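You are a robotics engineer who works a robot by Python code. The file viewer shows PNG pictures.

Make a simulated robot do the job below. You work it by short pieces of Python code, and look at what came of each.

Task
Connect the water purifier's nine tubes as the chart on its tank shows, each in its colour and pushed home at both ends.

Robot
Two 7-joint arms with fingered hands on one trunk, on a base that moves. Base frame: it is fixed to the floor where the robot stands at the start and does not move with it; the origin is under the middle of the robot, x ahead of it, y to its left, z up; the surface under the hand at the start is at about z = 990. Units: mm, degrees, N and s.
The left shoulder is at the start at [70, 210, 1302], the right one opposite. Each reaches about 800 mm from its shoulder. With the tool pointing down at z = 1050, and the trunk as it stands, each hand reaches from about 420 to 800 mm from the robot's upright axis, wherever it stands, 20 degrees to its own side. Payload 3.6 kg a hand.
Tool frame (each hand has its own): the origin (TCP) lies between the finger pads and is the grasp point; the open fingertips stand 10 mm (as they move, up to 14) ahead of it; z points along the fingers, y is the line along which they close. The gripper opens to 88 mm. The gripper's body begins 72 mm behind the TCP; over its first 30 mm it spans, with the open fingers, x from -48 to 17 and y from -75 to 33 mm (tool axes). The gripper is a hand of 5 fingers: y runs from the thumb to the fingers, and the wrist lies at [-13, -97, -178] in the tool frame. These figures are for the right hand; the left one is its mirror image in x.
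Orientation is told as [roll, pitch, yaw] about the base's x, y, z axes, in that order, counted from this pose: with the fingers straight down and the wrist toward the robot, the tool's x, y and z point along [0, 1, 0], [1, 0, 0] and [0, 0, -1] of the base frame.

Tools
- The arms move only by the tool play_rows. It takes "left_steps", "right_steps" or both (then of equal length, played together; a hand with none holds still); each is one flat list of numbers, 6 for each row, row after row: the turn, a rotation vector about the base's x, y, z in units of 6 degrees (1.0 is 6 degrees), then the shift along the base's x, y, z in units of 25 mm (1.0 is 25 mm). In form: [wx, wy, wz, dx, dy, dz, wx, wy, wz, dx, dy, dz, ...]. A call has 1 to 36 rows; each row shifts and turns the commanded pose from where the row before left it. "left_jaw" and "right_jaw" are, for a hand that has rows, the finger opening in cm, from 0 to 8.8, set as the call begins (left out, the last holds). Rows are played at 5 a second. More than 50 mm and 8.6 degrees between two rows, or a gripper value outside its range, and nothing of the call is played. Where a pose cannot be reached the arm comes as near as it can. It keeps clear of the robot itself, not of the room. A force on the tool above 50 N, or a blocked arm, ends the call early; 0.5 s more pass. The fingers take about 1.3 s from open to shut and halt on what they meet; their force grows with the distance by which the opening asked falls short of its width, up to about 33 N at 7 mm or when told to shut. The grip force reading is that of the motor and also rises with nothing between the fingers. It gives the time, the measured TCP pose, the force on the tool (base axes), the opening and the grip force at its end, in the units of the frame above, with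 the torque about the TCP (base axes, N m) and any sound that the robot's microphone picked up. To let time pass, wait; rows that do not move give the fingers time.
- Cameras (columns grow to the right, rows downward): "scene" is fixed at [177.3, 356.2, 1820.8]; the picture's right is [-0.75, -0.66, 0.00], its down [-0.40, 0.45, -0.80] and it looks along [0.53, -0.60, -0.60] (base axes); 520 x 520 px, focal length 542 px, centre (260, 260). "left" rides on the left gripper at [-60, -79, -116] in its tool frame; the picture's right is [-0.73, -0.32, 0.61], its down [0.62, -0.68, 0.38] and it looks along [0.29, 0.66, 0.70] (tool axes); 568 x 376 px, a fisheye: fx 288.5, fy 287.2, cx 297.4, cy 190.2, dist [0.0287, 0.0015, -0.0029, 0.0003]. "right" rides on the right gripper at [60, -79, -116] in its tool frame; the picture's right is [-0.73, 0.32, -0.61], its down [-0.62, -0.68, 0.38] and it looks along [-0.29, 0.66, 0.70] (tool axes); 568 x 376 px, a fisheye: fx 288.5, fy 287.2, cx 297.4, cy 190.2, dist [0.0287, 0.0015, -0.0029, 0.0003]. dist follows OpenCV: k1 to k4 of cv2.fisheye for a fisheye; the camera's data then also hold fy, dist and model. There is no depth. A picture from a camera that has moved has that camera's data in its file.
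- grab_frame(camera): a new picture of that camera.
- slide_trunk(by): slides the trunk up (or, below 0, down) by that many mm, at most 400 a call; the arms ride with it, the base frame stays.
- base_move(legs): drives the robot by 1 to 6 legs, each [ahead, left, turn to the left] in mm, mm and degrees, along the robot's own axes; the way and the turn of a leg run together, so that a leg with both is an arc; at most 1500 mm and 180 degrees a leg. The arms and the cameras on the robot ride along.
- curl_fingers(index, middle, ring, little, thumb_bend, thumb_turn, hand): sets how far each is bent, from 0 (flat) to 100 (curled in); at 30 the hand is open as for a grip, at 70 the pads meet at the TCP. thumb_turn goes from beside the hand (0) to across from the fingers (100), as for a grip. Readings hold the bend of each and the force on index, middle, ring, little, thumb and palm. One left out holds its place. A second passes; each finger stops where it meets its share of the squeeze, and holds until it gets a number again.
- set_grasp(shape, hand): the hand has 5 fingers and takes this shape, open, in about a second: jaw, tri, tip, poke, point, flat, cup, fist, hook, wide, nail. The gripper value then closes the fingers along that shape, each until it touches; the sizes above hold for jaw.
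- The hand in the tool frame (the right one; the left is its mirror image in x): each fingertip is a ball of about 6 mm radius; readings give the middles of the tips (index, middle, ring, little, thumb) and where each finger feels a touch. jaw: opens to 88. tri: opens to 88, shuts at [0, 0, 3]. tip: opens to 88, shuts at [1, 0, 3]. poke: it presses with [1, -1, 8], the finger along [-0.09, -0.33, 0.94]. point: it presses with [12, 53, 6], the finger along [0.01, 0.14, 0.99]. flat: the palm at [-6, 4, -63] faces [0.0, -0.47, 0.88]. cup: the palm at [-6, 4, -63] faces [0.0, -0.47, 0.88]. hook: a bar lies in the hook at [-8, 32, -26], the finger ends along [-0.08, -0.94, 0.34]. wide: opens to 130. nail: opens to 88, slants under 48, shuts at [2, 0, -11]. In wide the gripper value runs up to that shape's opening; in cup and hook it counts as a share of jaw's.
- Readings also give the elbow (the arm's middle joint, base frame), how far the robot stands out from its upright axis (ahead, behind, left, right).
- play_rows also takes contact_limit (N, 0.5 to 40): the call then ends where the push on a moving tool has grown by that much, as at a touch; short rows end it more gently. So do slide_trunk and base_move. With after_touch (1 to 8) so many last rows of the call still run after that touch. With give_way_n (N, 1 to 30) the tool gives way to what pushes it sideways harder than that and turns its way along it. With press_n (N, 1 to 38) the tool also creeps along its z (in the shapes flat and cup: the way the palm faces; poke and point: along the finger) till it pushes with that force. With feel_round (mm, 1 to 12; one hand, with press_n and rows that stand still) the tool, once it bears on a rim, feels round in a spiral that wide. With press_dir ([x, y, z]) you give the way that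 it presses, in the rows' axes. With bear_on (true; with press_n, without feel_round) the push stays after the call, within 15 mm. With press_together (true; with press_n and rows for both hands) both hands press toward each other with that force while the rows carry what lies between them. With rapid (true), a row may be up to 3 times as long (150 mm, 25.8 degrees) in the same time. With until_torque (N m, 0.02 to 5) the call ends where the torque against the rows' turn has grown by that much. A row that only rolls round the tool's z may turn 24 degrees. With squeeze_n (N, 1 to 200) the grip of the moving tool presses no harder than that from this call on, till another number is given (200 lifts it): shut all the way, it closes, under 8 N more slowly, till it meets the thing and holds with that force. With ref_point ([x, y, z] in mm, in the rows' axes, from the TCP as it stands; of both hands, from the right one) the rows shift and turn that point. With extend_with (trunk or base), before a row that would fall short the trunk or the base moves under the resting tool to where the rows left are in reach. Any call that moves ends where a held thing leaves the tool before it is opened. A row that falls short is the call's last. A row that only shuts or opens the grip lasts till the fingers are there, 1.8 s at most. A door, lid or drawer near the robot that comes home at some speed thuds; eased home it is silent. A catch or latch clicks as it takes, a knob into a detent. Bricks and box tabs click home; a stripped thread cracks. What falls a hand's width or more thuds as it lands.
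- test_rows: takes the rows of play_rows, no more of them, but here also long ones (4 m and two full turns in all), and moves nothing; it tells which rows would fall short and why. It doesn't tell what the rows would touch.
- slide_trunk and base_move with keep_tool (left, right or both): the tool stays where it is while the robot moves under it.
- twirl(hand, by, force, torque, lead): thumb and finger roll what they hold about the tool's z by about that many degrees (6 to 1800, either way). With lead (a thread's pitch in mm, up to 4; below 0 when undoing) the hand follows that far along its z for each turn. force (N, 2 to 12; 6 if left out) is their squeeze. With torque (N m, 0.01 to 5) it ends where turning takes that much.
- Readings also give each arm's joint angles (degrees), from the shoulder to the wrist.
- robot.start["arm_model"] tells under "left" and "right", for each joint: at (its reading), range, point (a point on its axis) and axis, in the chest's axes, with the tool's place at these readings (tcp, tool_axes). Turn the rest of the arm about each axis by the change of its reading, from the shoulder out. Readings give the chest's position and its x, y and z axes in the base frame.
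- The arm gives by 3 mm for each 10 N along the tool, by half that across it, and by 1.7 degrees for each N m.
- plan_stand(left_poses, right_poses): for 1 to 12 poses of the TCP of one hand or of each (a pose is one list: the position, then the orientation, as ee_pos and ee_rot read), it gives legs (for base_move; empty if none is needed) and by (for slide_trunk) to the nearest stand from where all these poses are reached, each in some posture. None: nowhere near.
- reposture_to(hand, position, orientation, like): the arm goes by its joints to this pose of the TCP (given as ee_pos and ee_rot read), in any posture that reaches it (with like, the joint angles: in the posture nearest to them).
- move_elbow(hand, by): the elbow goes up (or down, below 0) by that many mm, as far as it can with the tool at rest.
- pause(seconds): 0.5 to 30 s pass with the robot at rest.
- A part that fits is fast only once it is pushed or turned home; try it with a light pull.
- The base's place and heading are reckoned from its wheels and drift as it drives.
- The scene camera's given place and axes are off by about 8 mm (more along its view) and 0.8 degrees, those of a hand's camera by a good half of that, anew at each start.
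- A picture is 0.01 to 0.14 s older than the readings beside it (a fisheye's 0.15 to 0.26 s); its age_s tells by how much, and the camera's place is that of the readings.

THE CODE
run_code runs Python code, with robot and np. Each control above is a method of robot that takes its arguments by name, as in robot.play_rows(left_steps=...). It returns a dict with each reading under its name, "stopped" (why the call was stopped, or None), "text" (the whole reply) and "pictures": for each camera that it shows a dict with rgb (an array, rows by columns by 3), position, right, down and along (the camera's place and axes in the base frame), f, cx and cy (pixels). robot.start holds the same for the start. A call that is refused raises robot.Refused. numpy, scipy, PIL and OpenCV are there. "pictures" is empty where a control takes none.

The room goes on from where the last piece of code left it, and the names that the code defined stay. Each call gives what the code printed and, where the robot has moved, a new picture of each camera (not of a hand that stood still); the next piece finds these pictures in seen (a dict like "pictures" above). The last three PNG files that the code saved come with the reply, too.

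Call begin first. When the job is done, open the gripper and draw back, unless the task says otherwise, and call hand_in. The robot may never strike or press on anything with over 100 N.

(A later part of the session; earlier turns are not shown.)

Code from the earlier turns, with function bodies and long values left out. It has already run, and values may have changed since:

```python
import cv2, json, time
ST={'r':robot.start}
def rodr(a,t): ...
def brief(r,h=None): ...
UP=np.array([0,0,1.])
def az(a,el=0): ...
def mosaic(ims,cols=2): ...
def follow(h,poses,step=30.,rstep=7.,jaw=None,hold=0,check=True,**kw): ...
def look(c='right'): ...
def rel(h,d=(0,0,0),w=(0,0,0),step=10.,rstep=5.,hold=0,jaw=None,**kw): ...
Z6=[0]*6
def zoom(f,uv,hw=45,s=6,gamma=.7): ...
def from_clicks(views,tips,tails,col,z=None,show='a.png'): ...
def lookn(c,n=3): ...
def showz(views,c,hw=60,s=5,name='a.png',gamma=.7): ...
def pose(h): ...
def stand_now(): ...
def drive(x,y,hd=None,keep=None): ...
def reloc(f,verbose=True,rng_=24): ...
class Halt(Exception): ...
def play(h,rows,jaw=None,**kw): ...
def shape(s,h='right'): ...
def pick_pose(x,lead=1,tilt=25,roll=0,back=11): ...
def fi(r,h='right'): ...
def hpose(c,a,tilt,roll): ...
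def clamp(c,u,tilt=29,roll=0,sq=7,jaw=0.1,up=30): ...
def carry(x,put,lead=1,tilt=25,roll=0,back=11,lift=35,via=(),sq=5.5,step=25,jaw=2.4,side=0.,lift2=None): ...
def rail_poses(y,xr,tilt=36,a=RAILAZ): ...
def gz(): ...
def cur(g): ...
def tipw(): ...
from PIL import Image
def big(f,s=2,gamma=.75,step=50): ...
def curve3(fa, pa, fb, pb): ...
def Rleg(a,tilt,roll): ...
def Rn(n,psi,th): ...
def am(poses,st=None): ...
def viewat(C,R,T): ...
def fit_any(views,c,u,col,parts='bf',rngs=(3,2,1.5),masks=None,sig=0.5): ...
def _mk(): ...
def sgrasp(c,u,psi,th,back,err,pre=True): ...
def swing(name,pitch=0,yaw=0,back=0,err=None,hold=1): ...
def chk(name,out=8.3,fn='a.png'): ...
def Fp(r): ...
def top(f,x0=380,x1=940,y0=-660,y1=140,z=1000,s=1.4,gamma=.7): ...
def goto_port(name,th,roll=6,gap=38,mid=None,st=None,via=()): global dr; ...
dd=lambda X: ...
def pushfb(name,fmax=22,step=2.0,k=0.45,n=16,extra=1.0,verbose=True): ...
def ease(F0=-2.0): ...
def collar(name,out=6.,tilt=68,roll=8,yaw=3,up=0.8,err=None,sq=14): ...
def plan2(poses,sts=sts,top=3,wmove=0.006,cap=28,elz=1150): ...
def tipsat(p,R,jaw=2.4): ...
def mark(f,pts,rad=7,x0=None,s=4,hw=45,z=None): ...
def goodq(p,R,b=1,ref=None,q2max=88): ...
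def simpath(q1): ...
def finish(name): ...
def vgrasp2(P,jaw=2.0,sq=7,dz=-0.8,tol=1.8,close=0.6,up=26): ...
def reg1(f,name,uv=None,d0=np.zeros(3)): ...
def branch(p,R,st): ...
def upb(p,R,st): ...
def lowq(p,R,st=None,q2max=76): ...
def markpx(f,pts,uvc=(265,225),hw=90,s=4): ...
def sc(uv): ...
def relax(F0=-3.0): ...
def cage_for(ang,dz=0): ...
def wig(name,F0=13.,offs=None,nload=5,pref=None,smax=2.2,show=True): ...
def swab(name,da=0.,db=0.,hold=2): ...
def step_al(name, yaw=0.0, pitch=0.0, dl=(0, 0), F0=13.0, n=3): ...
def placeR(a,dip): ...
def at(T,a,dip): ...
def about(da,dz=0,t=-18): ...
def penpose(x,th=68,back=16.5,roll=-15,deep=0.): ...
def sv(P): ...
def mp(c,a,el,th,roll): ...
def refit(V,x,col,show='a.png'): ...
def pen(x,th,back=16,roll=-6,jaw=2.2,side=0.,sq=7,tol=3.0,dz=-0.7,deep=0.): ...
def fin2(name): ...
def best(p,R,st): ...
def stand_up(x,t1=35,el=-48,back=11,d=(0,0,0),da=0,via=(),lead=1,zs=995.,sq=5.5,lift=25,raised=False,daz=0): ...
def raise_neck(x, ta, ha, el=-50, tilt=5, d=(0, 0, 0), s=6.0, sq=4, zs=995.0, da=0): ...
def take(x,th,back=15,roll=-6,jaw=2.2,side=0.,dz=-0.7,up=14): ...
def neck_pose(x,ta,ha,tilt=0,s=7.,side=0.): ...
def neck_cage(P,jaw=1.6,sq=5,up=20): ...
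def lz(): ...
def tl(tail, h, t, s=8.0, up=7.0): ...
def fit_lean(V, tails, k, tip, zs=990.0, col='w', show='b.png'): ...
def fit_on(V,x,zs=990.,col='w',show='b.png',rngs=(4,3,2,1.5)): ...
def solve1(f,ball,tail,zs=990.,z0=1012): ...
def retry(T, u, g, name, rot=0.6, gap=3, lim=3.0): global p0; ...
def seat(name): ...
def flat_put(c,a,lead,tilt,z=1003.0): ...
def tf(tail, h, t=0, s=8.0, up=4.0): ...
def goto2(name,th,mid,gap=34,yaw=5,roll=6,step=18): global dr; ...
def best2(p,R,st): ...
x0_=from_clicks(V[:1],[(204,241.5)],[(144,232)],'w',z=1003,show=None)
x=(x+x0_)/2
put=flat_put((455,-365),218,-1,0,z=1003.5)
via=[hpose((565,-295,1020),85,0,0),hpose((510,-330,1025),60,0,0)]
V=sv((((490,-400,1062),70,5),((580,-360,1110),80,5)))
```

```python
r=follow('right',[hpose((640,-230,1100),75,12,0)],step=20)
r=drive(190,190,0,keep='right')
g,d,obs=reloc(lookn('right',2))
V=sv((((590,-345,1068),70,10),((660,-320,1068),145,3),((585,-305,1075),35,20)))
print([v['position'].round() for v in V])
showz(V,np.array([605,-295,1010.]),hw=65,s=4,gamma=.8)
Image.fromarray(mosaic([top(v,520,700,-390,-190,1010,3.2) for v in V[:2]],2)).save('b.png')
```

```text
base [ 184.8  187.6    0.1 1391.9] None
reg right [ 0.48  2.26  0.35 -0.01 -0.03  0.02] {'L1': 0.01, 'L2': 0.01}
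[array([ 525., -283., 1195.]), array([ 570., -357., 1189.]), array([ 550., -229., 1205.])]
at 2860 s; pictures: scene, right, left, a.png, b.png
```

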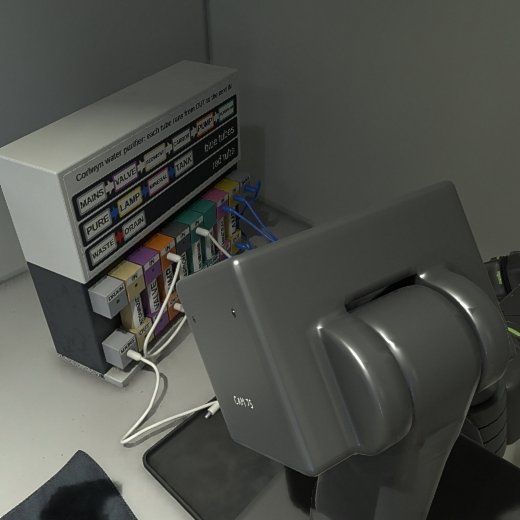

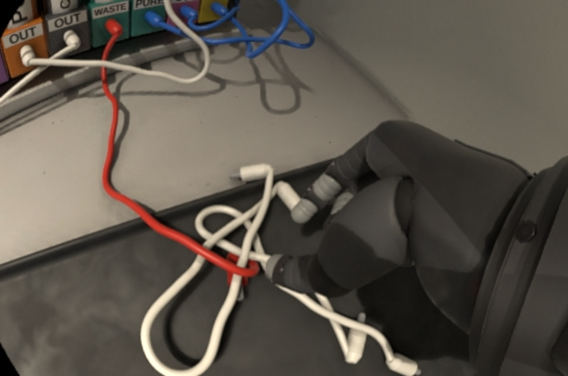

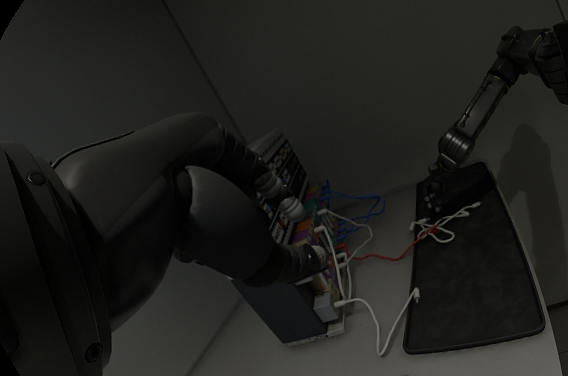

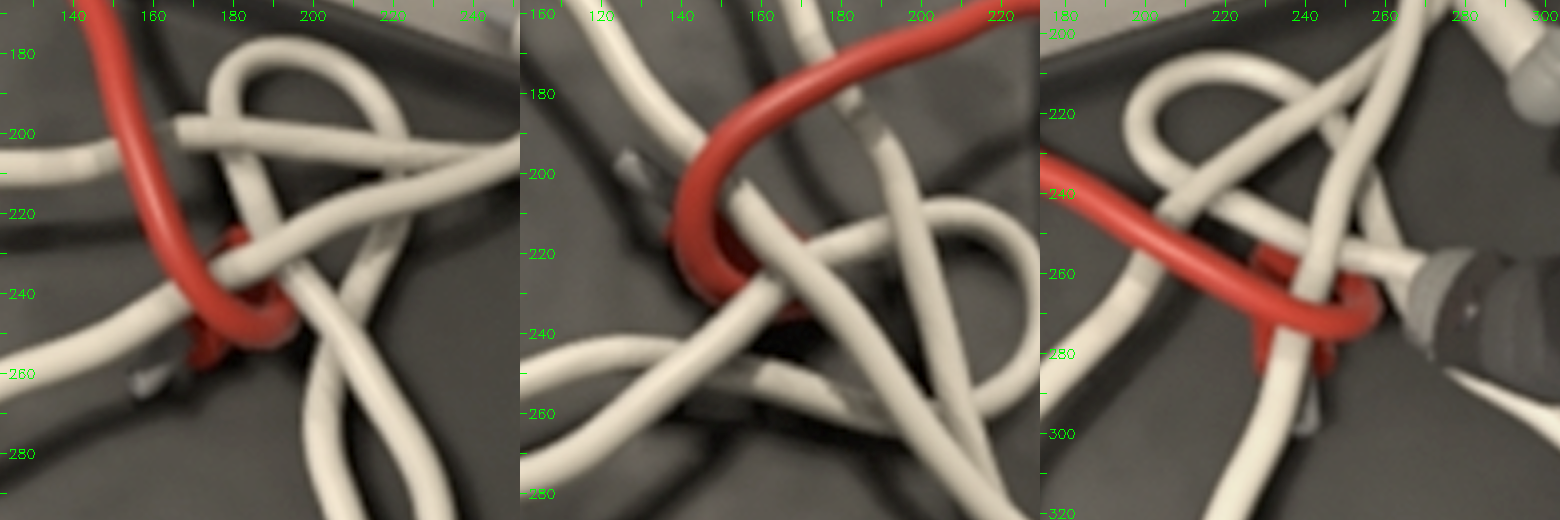

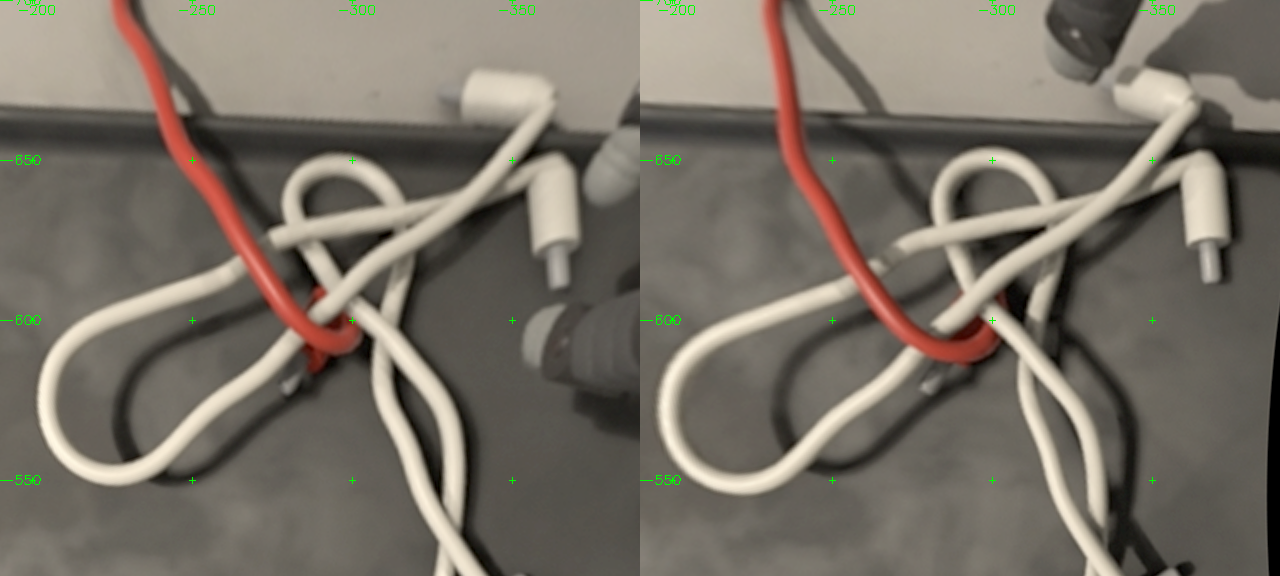

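```python
import inspect, types
fs=[(k,v) for k,v in globals().items() if isinstance(v,types.FunctionType)]
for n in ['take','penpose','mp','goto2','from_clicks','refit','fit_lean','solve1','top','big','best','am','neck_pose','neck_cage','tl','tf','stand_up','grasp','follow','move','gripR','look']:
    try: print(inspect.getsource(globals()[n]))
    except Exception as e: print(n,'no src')
f=lookn('right',2); Image.fromarray(big(f)).save('a.png')
s=robot.grab_frame(camera='scene')['pictures']['scene']['rgb']; Image.fromarray(cv2.resize(s,None,fx=2,fy=2,interpolation=cv2.INTER_CUBIC)).save('b.png')
Image.fromarray(cv2.resize(lookn('left',3)['rgb'],None,fx=2,fy=2,interpolation=cv2.INTER_CUBIC)).save('c.png')
```

```text
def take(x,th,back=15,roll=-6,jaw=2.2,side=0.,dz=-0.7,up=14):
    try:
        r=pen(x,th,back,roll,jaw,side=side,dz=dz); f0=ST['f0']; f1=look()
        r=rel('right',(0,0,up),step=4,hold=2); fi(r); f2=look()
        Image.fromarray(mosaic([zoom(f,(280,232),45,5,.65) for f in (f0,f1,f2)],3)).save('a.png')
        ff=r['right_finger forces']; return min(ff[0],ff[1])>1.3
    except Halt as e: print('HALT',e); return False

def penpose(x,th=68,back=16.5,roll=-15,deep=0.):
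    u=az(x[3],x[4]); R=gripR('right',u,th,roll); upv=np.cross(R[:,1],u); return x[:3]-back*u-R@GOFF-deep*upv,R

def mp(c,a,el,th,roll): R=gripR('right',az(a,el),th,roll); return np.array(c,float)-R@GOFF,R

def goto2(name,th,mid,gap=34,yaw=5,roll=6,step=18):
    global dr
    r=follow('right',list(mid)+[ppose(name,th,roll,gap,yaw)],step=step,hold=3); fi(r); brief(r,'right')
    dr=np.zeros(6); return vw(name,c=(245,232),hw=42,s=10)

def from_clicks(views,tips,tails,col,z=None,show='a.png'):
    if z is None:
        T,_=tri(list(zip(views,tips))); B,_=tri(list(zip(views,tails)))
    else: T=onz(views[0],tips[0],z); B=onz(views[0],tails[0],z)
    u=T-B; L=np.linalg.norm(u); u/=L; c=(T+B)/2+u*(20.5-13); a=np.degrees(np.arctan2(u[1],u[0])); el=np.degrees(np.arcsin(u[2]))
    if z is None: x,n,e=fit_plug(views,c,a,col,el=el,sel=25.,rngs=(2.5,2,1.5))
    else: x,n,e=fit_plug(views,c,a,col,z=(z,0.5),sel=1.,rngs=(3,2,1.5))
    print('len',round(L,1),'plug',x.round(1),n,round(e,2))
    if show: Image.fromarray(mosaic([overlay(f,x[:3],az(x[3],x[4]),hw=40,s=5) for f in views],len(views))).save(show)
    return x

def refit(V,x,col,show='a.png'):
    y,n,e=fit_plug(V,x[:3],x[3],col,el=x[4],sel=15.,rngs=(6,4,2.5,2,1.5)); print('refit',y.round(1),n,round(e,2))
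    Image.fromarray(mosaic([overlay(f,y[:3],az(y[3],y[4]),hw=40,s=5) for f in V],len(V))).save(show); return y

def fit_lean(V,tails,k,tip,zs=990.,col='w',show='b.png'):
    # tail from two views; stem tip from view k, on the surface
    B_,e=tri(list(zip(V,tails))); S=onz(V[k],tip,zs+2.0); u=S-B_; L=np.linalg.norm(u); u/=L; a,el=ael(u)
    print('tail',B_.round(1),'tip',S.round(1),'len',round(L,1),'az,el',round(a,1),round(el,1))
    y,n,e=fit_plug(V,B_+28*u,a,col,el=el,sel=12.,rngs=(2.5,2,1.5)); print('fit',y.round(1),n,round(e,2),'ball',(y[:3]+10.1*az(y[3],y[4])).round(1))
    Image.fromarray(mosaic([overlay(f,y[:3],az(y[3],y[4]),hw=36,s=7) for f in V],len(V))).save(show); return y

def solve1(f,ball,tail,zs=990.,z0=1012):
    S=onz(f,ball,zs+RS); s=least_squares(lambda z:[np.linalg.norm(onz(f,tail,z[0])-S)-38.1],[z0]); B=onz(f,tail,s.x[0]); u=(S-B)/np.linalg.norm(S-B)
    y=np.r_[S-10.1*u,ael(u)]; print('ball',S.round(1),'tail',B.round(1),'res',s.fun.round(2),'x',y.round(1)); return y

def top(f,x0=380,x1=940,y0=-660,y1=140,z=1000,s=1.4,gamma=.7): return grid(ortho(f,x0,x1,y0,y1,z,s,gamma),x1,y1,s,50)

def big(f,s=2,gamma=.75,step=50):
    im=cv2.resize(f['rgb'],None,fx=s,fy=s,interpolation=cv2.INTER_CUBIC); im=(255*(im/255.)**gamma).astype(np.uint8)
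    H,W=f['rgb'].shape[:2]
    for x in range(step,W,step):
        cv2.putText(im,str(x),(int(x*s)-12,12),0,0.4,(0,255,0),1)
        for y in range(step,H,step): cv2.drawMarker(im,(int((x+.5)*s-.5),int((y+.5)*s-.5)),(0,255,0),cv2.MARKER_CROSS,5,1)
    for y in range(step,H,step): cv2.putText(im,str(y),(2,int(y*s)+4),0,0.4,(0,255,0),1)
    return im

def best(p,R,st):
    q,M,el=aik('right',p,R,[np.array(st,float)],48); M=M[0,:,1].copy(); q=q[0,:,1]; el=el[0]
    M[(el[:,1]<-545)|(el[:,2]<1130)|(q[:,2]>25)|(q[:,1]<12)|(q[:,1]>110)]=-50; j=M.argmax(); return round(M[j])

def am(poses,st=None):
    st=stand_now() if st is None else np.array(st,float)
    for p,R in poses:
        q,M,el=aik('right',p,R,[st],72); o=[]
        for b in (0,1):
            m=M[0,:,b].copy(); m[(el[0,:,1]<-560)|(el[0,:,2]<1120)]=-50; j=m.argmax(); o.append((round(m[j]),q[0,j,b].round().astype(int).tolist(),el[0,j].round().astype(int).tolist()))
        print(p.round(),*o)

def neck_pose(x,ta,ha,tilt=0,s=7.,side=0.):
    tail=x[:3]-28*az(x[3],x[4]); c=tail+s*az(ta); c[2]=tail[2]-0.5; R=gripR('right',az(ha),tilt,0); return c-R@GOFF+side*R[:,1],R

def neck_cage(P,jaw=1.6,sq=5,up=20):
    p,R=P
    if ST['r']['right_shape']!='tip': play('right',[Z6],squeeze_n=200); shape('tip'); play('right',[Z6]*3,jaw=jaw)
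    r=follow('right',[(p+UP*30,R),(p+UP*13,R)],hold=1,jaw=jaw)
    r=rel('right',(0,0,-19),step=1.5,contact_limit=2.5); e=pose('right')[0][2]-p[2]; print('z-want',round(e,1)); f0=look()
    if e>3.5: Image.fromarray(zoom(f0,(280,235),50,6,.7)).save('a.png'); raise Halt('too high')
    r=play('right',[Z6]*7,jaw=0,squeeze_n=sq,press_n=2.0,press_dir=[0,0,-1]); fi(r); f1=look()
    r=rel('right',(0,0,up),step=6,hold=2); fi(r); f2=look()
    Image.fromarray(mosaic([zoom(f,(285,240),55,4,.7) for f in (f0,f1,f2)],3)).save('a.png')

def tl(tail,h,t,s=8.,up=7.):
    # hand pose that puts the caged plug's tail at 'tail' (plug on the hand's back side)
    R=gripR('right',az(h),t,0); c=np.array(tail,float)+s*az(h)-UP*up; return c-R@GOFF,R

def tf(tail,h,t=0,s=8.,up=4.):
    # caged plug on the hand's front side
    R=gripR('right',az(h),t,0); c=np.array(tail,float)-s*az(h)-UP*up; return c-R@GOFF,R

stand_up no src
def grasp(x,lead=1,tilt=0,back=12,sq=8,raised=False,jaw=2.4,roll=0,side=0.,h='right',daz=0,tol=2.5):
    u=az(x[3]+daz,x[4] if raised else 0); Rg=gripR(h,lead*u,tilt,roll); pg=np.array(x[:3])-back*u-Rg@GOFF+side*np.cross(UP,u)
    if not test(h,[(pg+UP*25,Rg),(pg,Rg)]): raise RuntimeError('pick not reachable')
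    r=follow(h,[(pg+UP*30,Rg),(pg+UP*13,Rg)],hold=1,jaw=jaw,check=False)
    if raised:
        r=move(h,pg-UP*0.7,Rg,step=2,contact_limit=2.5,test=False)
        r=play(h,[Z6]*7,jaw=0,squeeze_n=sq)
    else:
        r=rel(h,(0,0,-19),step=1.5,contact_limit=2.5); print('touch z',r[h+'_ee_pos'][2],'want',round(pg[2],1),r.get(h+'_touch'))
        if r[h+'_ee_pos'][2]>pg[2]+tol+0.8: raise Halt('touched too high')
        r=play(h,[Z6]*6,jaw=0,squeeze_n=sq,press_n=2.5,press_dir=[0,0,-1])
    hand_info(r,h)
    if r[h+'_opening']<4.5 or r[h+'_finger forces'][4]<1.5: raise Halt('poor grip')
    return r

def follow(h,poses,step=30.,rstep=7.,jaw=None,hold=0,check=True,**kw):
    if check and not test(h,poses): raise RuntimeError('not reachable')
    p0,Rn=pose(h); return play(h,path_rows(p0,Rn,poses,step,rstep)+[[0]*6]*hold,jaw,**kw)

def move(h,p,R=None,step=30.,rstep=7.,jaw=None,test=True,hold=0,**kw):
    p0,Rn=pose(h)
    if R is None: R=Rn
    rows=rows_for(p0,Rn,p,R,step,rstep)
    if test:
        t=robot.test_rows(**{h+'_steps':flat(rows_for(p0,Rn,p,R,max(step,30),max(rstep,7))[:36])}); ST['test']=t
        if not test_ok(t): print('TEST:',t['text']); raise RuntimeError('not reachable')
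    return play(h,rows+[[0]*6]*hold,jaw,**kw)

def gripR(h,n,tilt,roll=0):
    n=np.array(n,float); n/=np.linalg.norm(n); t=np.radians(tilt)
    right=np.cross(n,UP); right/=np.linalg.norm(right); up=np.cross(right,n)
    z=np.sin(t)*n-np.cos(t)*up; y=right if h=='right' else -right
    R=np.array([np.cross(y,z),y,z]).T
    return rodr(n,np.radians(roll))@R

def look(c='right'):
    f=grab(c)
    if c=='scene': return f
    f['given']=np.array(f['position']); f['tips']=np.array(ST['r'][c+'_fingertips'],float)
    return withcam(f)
at 2860 s; pictures: a.png, b.png, c.png
```

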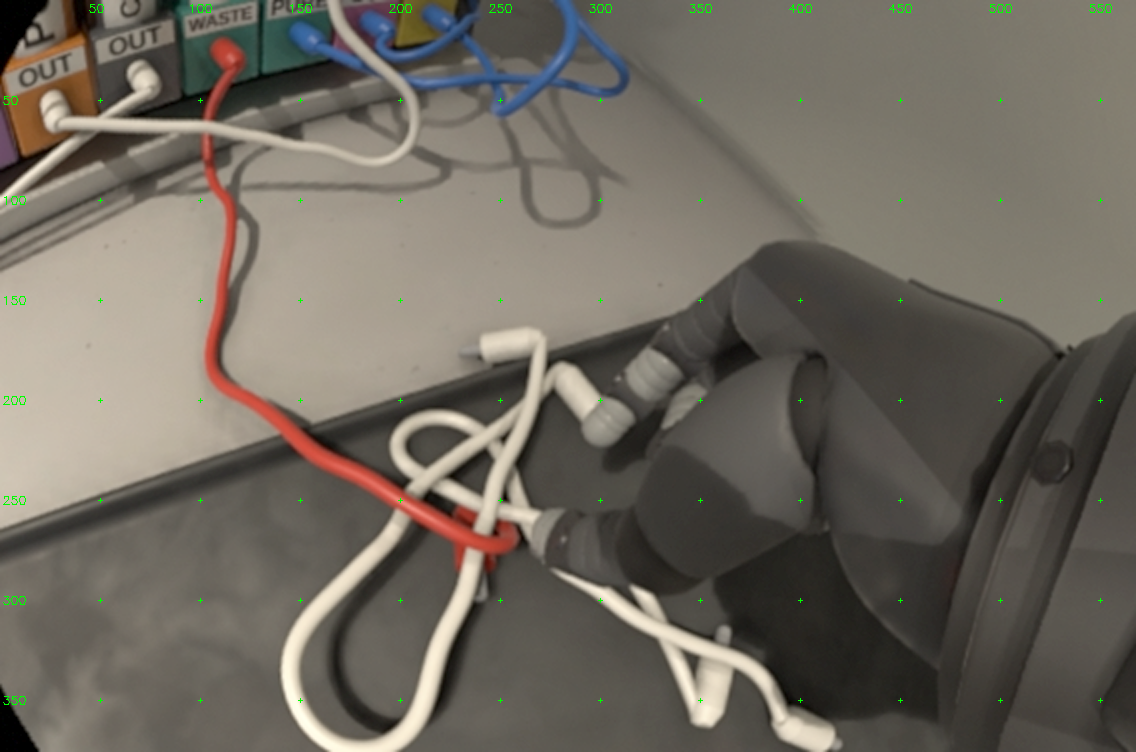

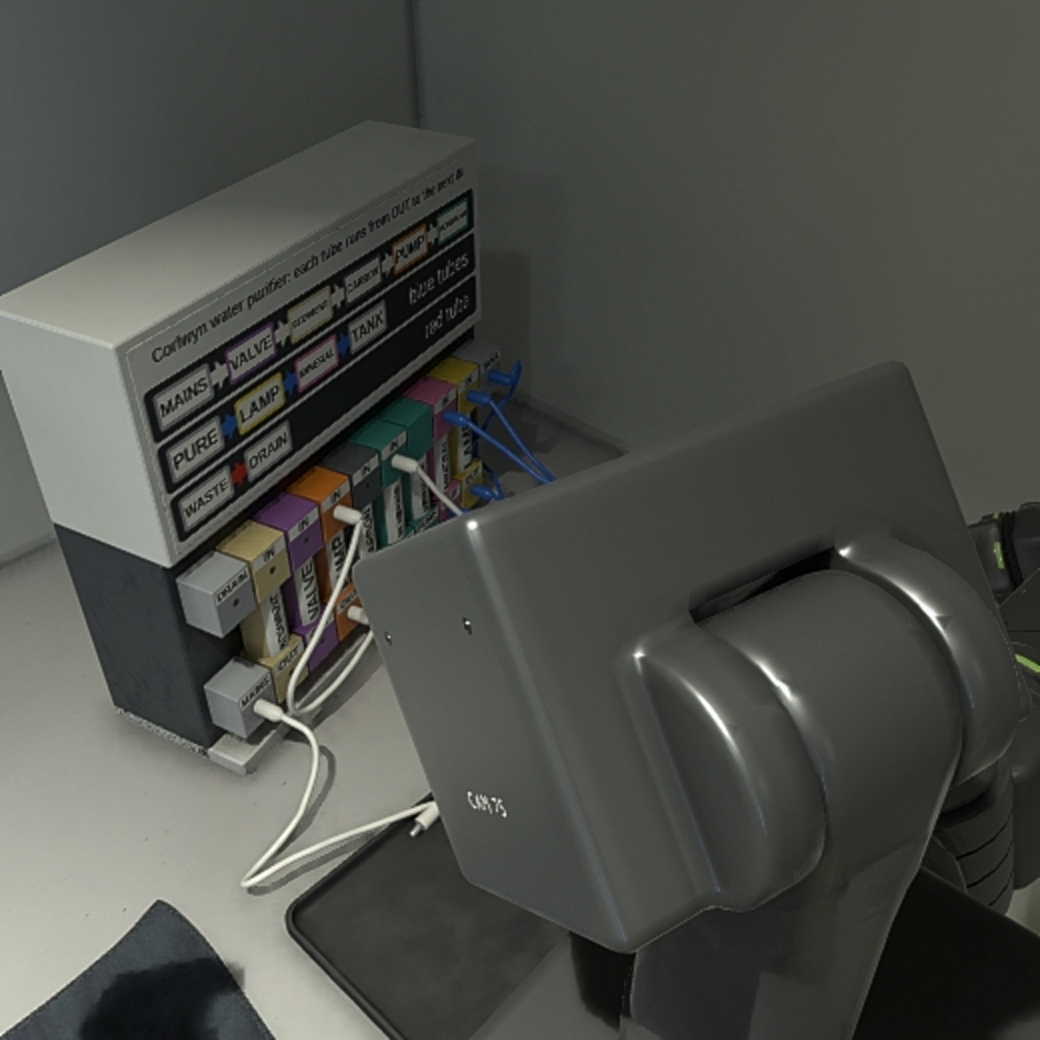

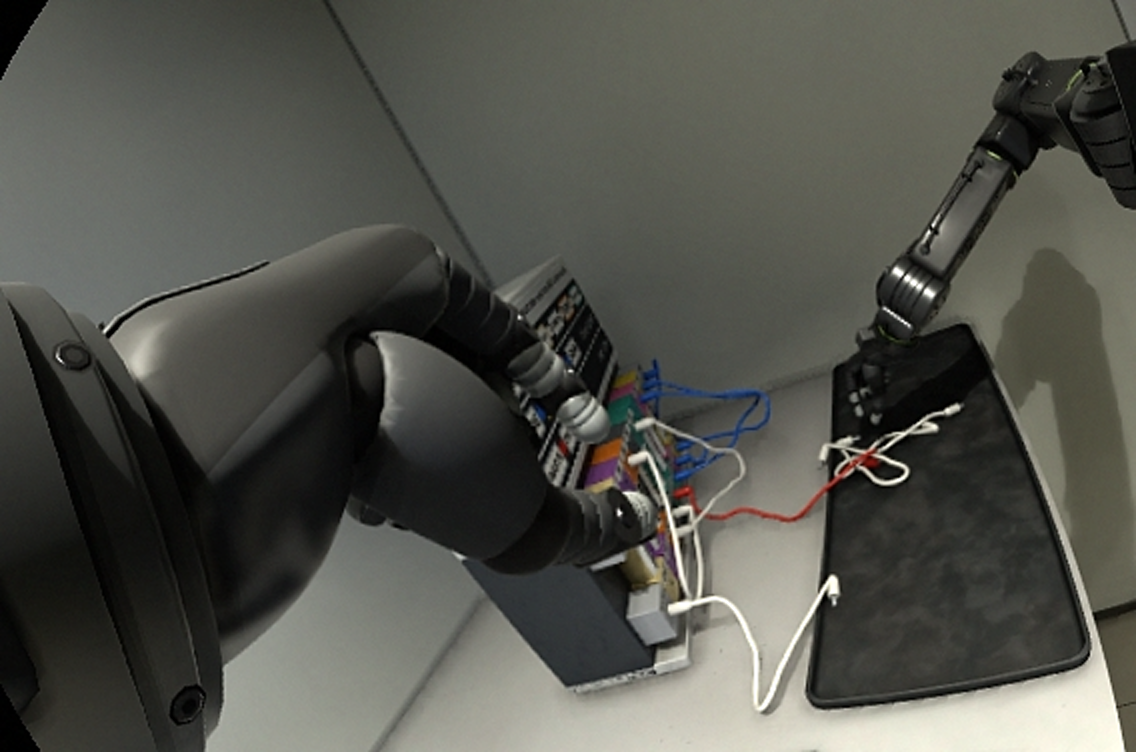

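```python
V=sv((((600,-300,1062),70,15),((585,-310,1062),5,20)))
showz(V,np.array([605,-290,1010.]),hw=75,s=4)
Image.fromarray(top(V[0],480,800,-420,-150,1010,3)).save('b.png')
print([np.round(f['position']) for f in V])
```

```text
(fa, pa, fb, pb)
[array([ 532., -249., 1191.]), array([ 592., -226., 1192.])]
at 2865 s; pictures: scene, right, a.png, b.png
```

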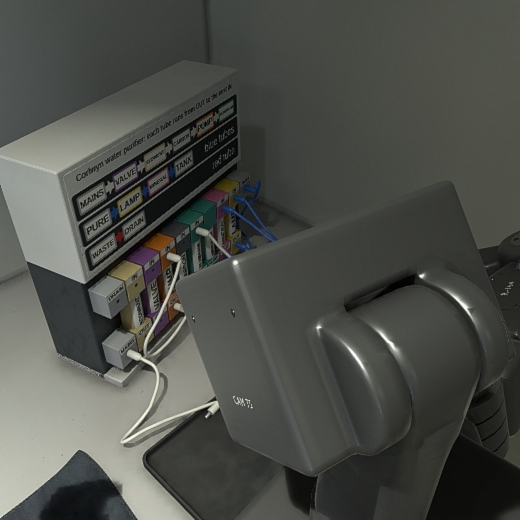

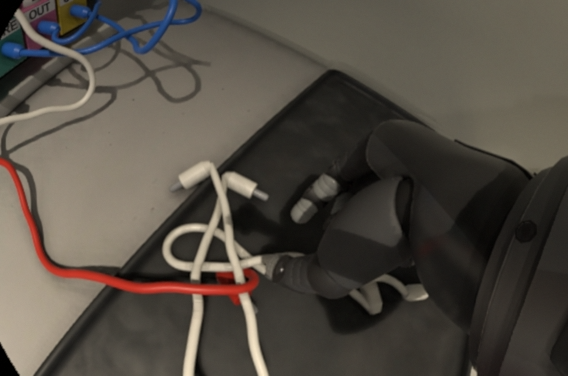

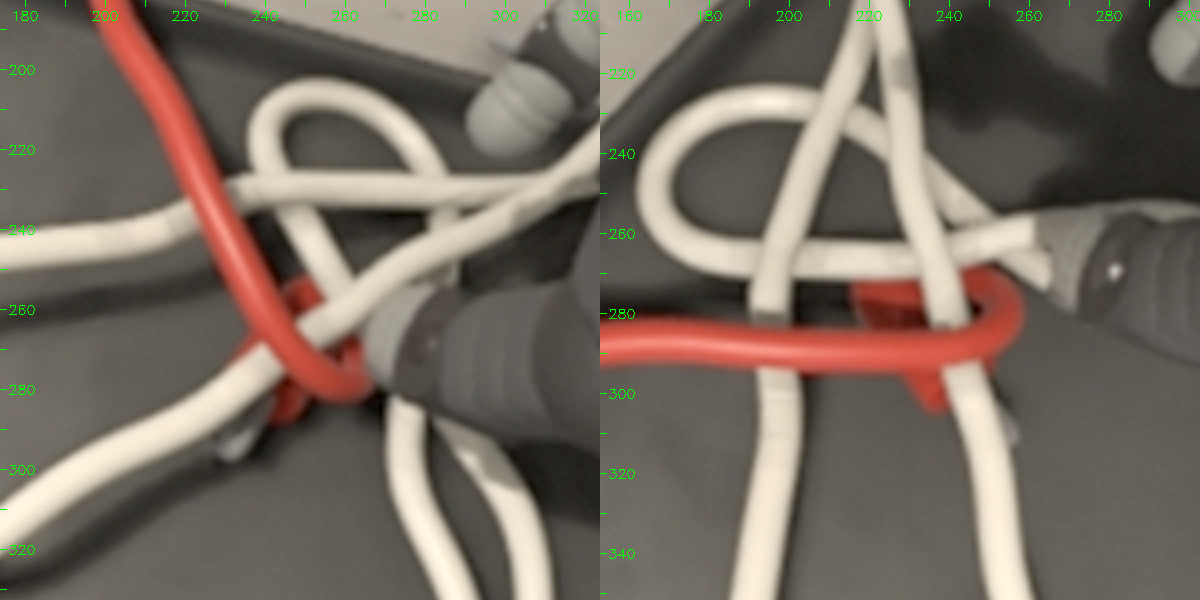

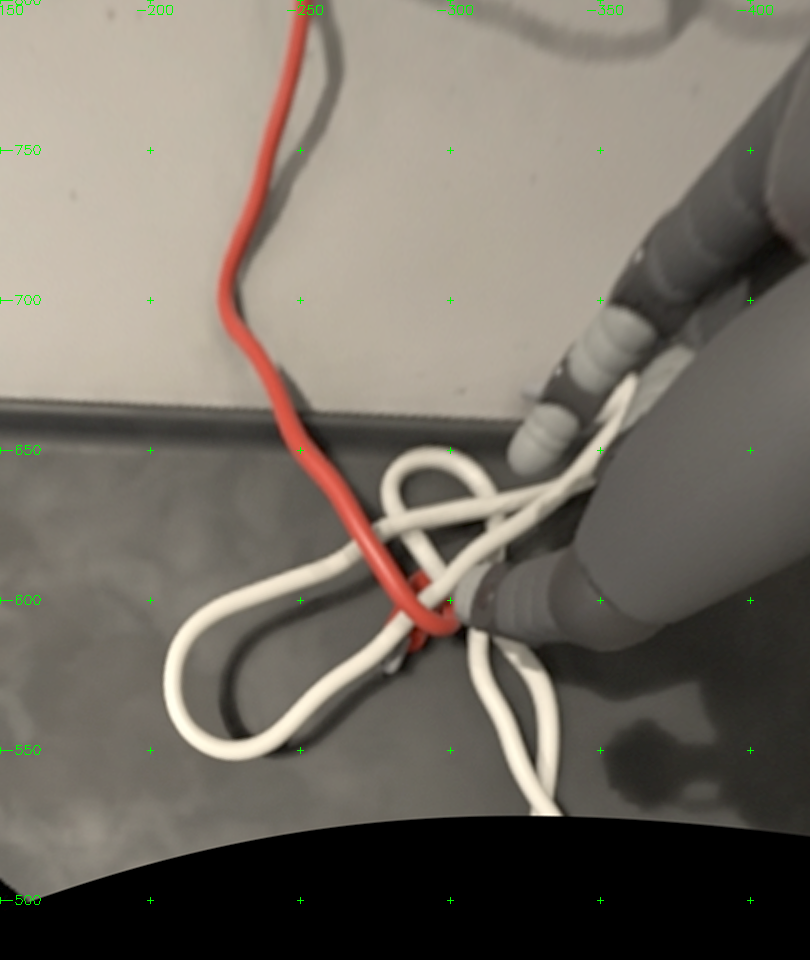

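```python
V+=sv((((560,-240,1075),0,20),))
Image.fromarray(big(V[0])).save('a.png'); Image.fromarray(big(V[2])).save('b.png'); print(V[2]['position'])
```

```text
[ 571.5  -162.05 1208.39]
at 2869 s; pictures: scene, right, a.png, b.png
```

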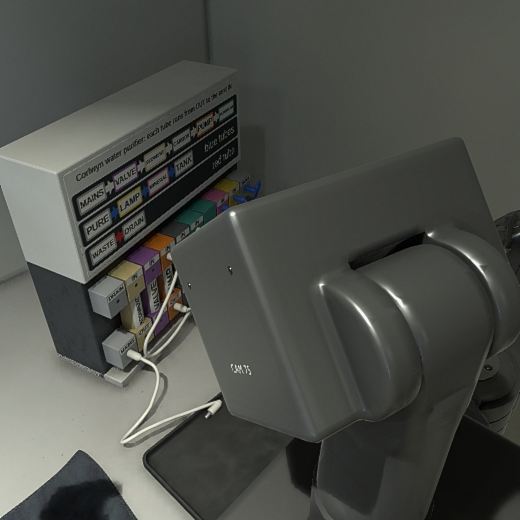

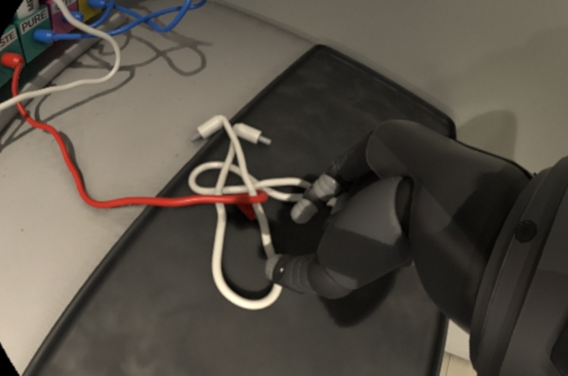

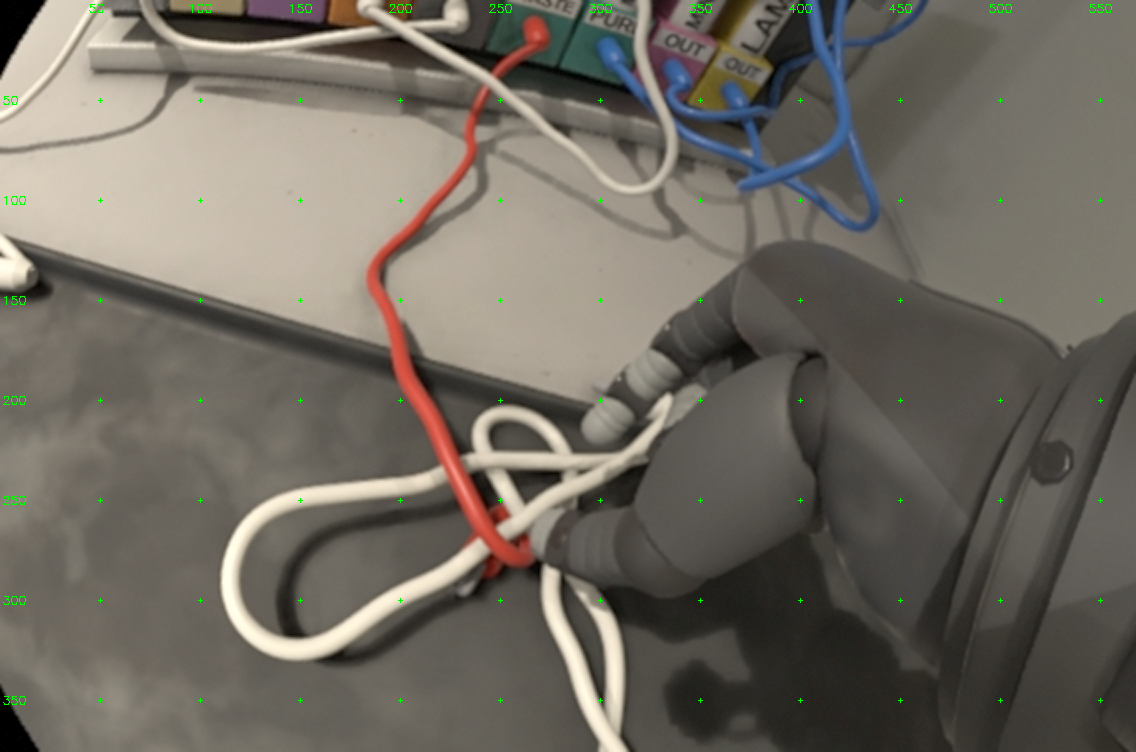

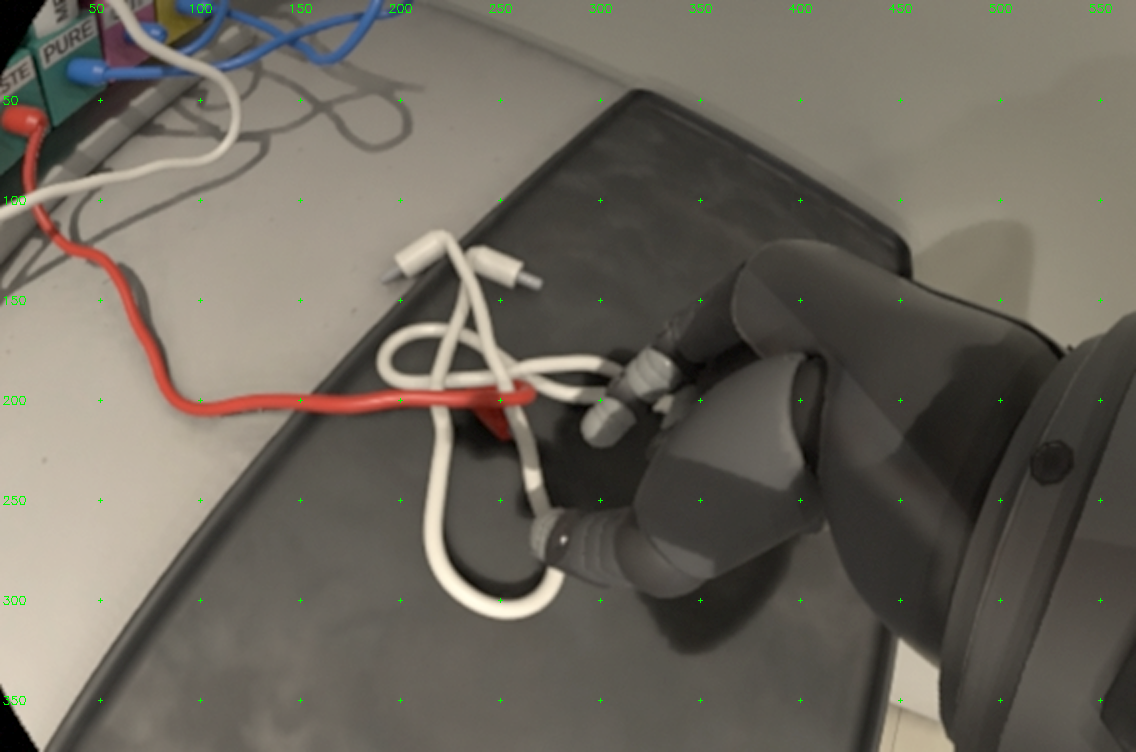

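```python
pa=[(215,239),(180,244),(150,248),(125,262),(115,290),(125,316),(150,326),(175,314),(200,297),(230,281)]
pb=[(220,205),(221,225),(217,250),(217,272),(224,289),(238,301),(255,305),(270,300),(279,287),(274,265),(268,250),(264,228),(256,207)]
C=curve3(V[0],pa,V[2],pb)
print()
pa=[(188,137),(196,160),(203,190),(217,215),(228,240),(240,265),(255,278)]
pb=[(84,190),(92,202),(105,204),(130,200),(160,202),(200,199),(240,198),(262,198)]
Cr=curve3(V[0],pa,V[2],pb)
```

```text
(215, 239) [220. 213.] [ 612. -264. 1015.] [ 0.1 -0.1]
(180, 244) [219. 239.] [ 601. -243. 1020.] [ 0.1 -0.1]
(150, 248) [217. 263.] [ 594. -225. 1022.] [ 0.1 -0.1]
(125, 262) [223. 288.] [ 582. -213. 1021.] [ 0.1 -0.2]
(115, 290) [246. 303.] [ 564. -211. 1020.] [ 0.1 -0.1]
(125, 316) [270. 300.] [ 551. -220. 1021.] [ 0. -0.]
(150, 326) [279. 286.] [ 549. -234. 1015.] [-0.1  0.1]
(175, 314) [274. 264.] [ 559. -247. 1015.] [-0.1  0.1]
(200, 297) [266. 241.] [ 571. -260. 1018.] [-0.1  0.1]
(230, 281) [259. 216.] [ 585. -277. 1017.] [-0.  0.]

(188, 137) [ 95. 202.] [ 715. -225.  993.] [ 0. -0.]
(196, 160) [134. 200.] [ 676. -239. 1011.] [ 0. -0.]
(203, 190) [181. 200.] [ 638. -250. 1030.] [ 0. -0.]
(217, 215) [209. 199.] [ 622. -262. 1030.] [ 0. -0.]
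(228, 240) [237. 198.] [ 604. -270. 1036.] [ 0. -0.]
(240, 265) [260. 198.] [ 589. -279. 1037.] [ 0. -0.]
(255, 278) [262. 198.] [ 590. -293. 1016.] [ 0.3 -0.4]
at 2869 s; pictures: none, as the robot has not moved
```

```python
c=np.array([568,-211.5,1020.]); 
f0=clamp(c-UP*1.5,az(10),tilt=5,sq=5,jaw=0,up=30); f1=look()
Image.fromarray(mosaic([zoom(f,(280,232),60,5,.65) for f in (f0,f1)],2)).save('a.png')
```

```text
t 2876.7 open 0.0 ff [0.0, 0.0, 0.0] tips [[1.2, 2.2, 3.1], [-6.5, -2.1, -47.4], [-1.0, -3.4, 2.9]] F [0.17, 0.08, 0.12] touch []
at 2877 s; pictures: scene, right, a.png
```

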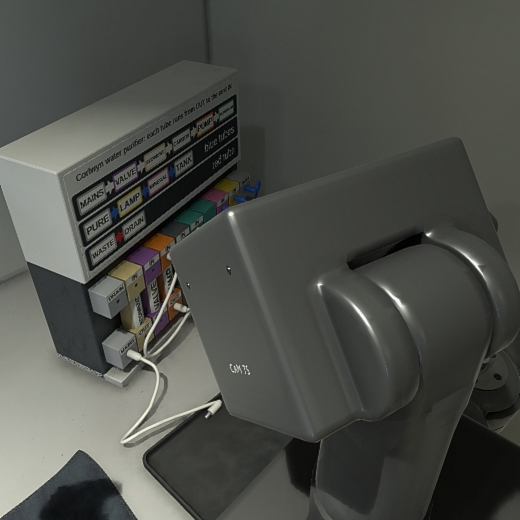

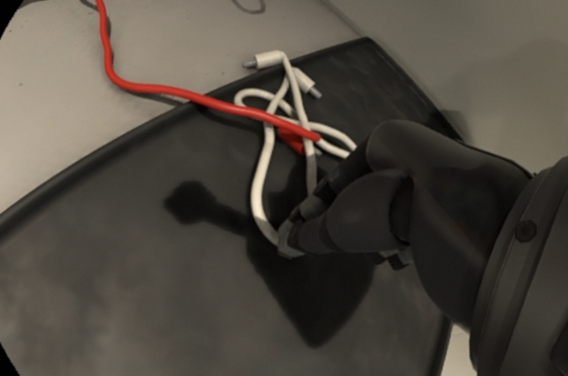

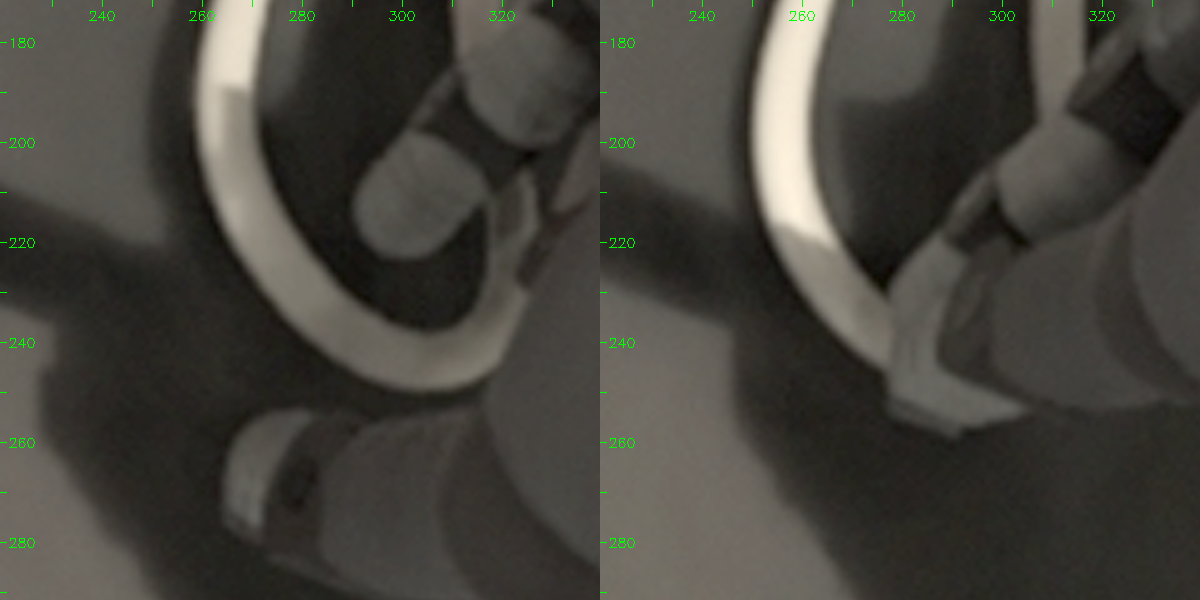

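```python
p,R=pose('right'); piv=np.array([660,-355,p[2]])
def arc(p,R,piv,degs,dz=0): return [(piv+rodr(UP,np.radians(a))@(p-piv)+UP*dz,rodr(UP,np.radians(a))@R) for a in degs]
r=follow('right',arc(p,R,piv,[-6,-12]),step=10,hold=2); f1=look()
r=follow('right',arc(p,R,piv,[-18,-25],2),step=10,hold=2); f2=look(); fi(r)
Image.fromarray(mosaic([zoom(f,(280,160),110,3,.7) for f in (f1,f2)],2)).save('a.png')
```

```text
t 2882.8 open 0.0 ff [0.0, 0.0, 0.0] tips [[2.4, 2.8, 2.4], [-7.1, -2.6, -44.0], [-2.0, -3.0, 3.3]] F [-0.1, 0.07, 0.24] touch []
at 2883 s; pictures: scene, right, a.png
```

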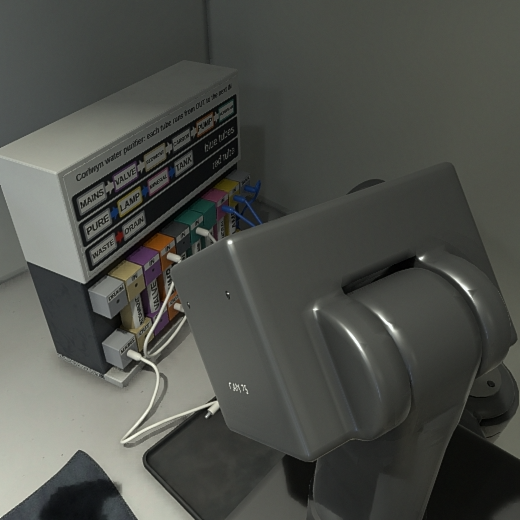

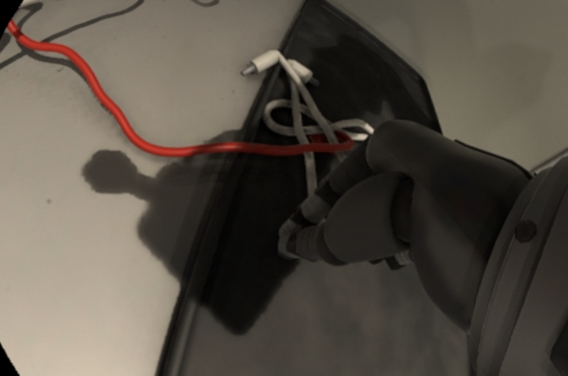

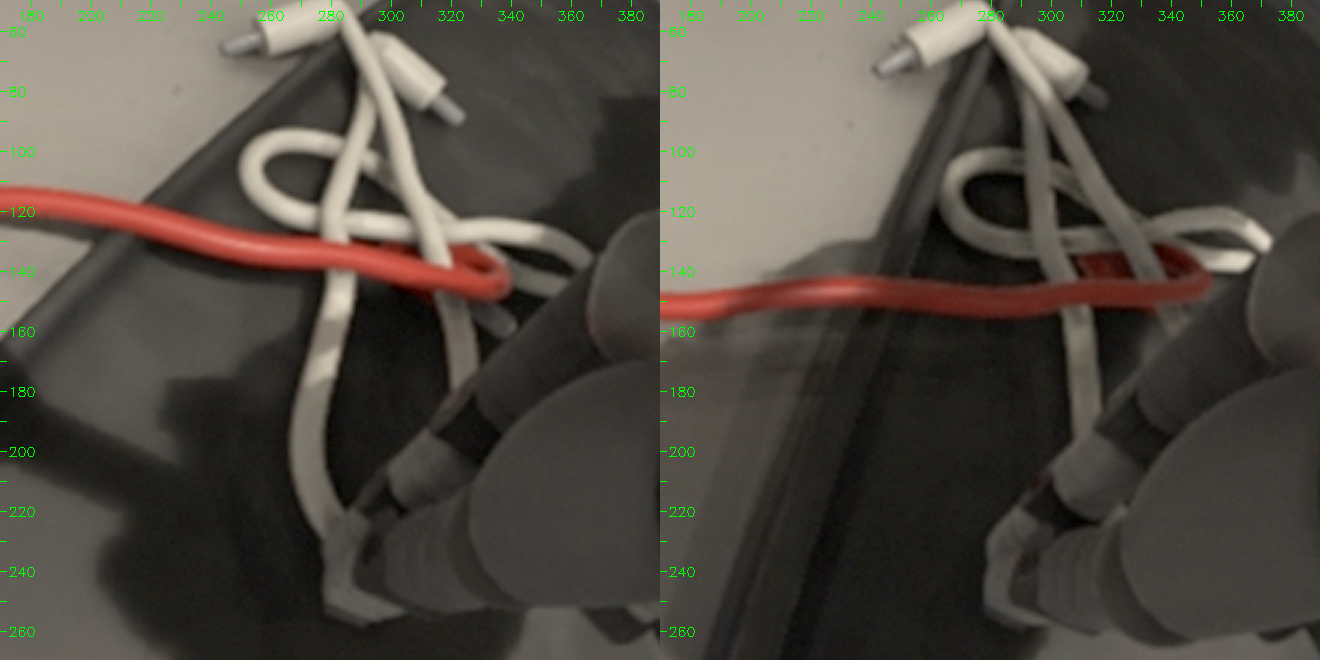

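```python
print(pose('right')[0]); f=lookn('right',3); Image.fromarray(zoom(f,(320,200),110,4,.5)).save('a.png'); Image.fromarray(cv2.resize(lz(),None,fx=2,fy=2,interpolation=cv2.INTER_CUBIC)).save('b.png')
```

```text
[ 630.53 -185.63 1023.33]
at 2883 s; pictures: a.png, b.png
```

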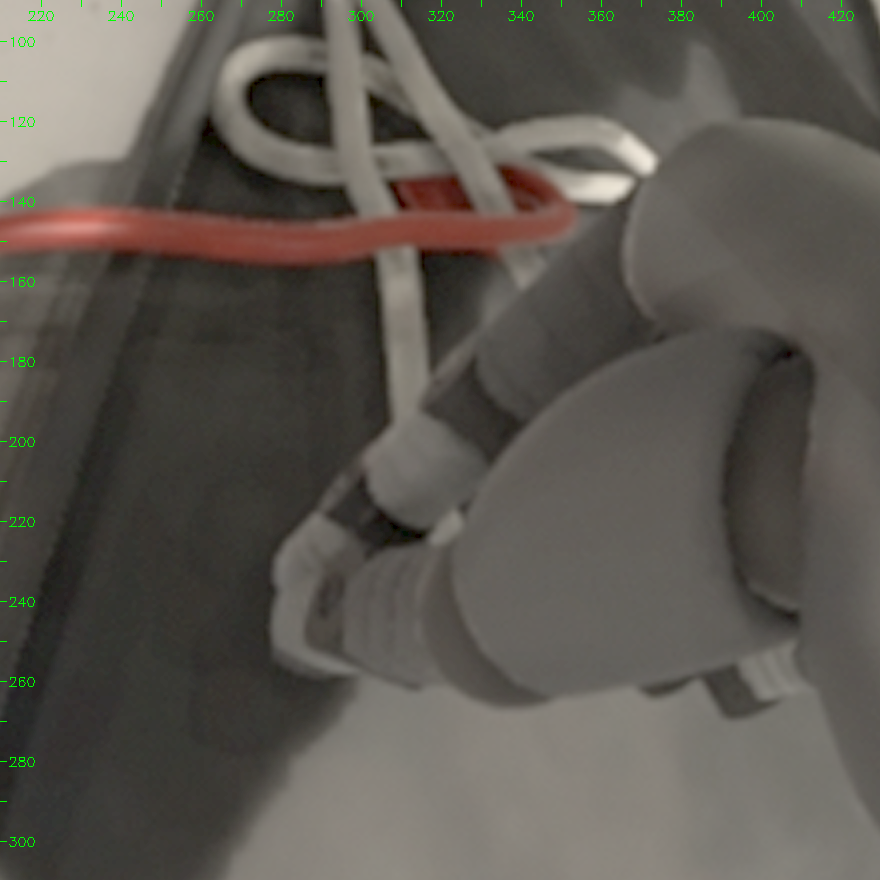

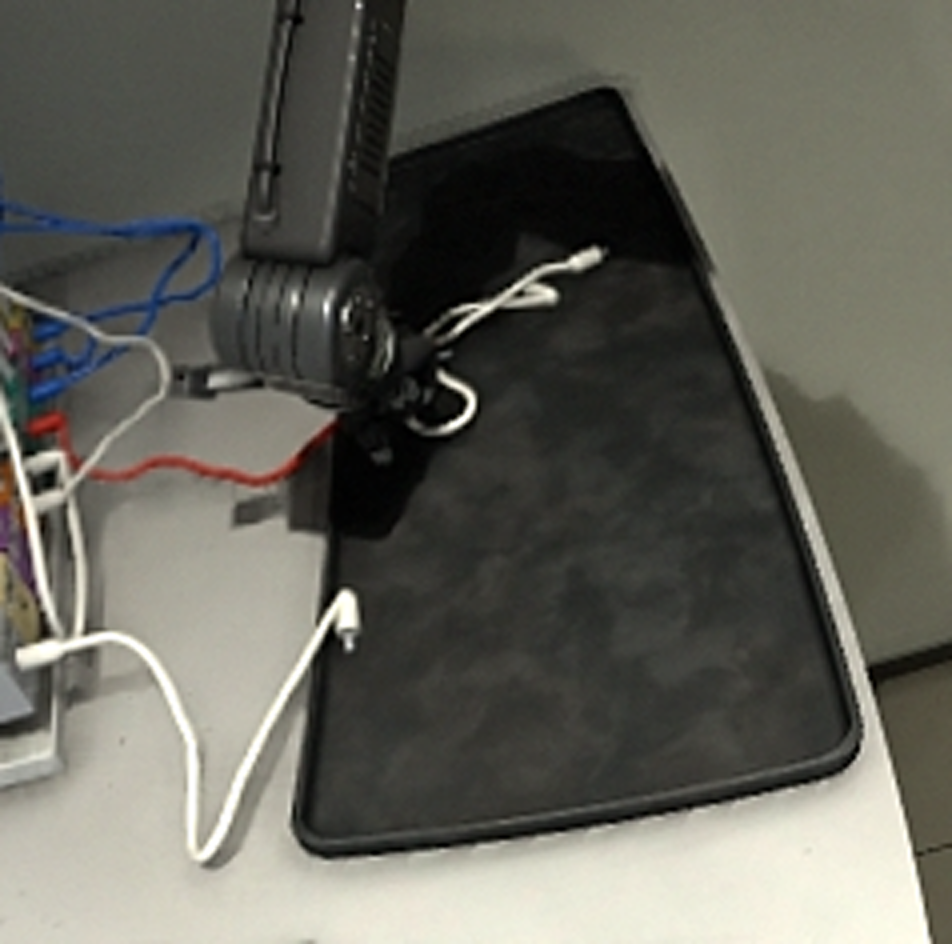

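```python
r=rel('right',(0,0,30),step=10)
r=follow('right',[hpose((572,-228,1060),25,5,0)],hold=2); f=lookn('right',2); Image.fromarray(big(f)).save('a.png')
Image.fromarray(top(f,480,800,-420,-150,1018,3)).save('b.png')
```

```text
at 2886 s; pictures: scene, right, a.png, b.png
```

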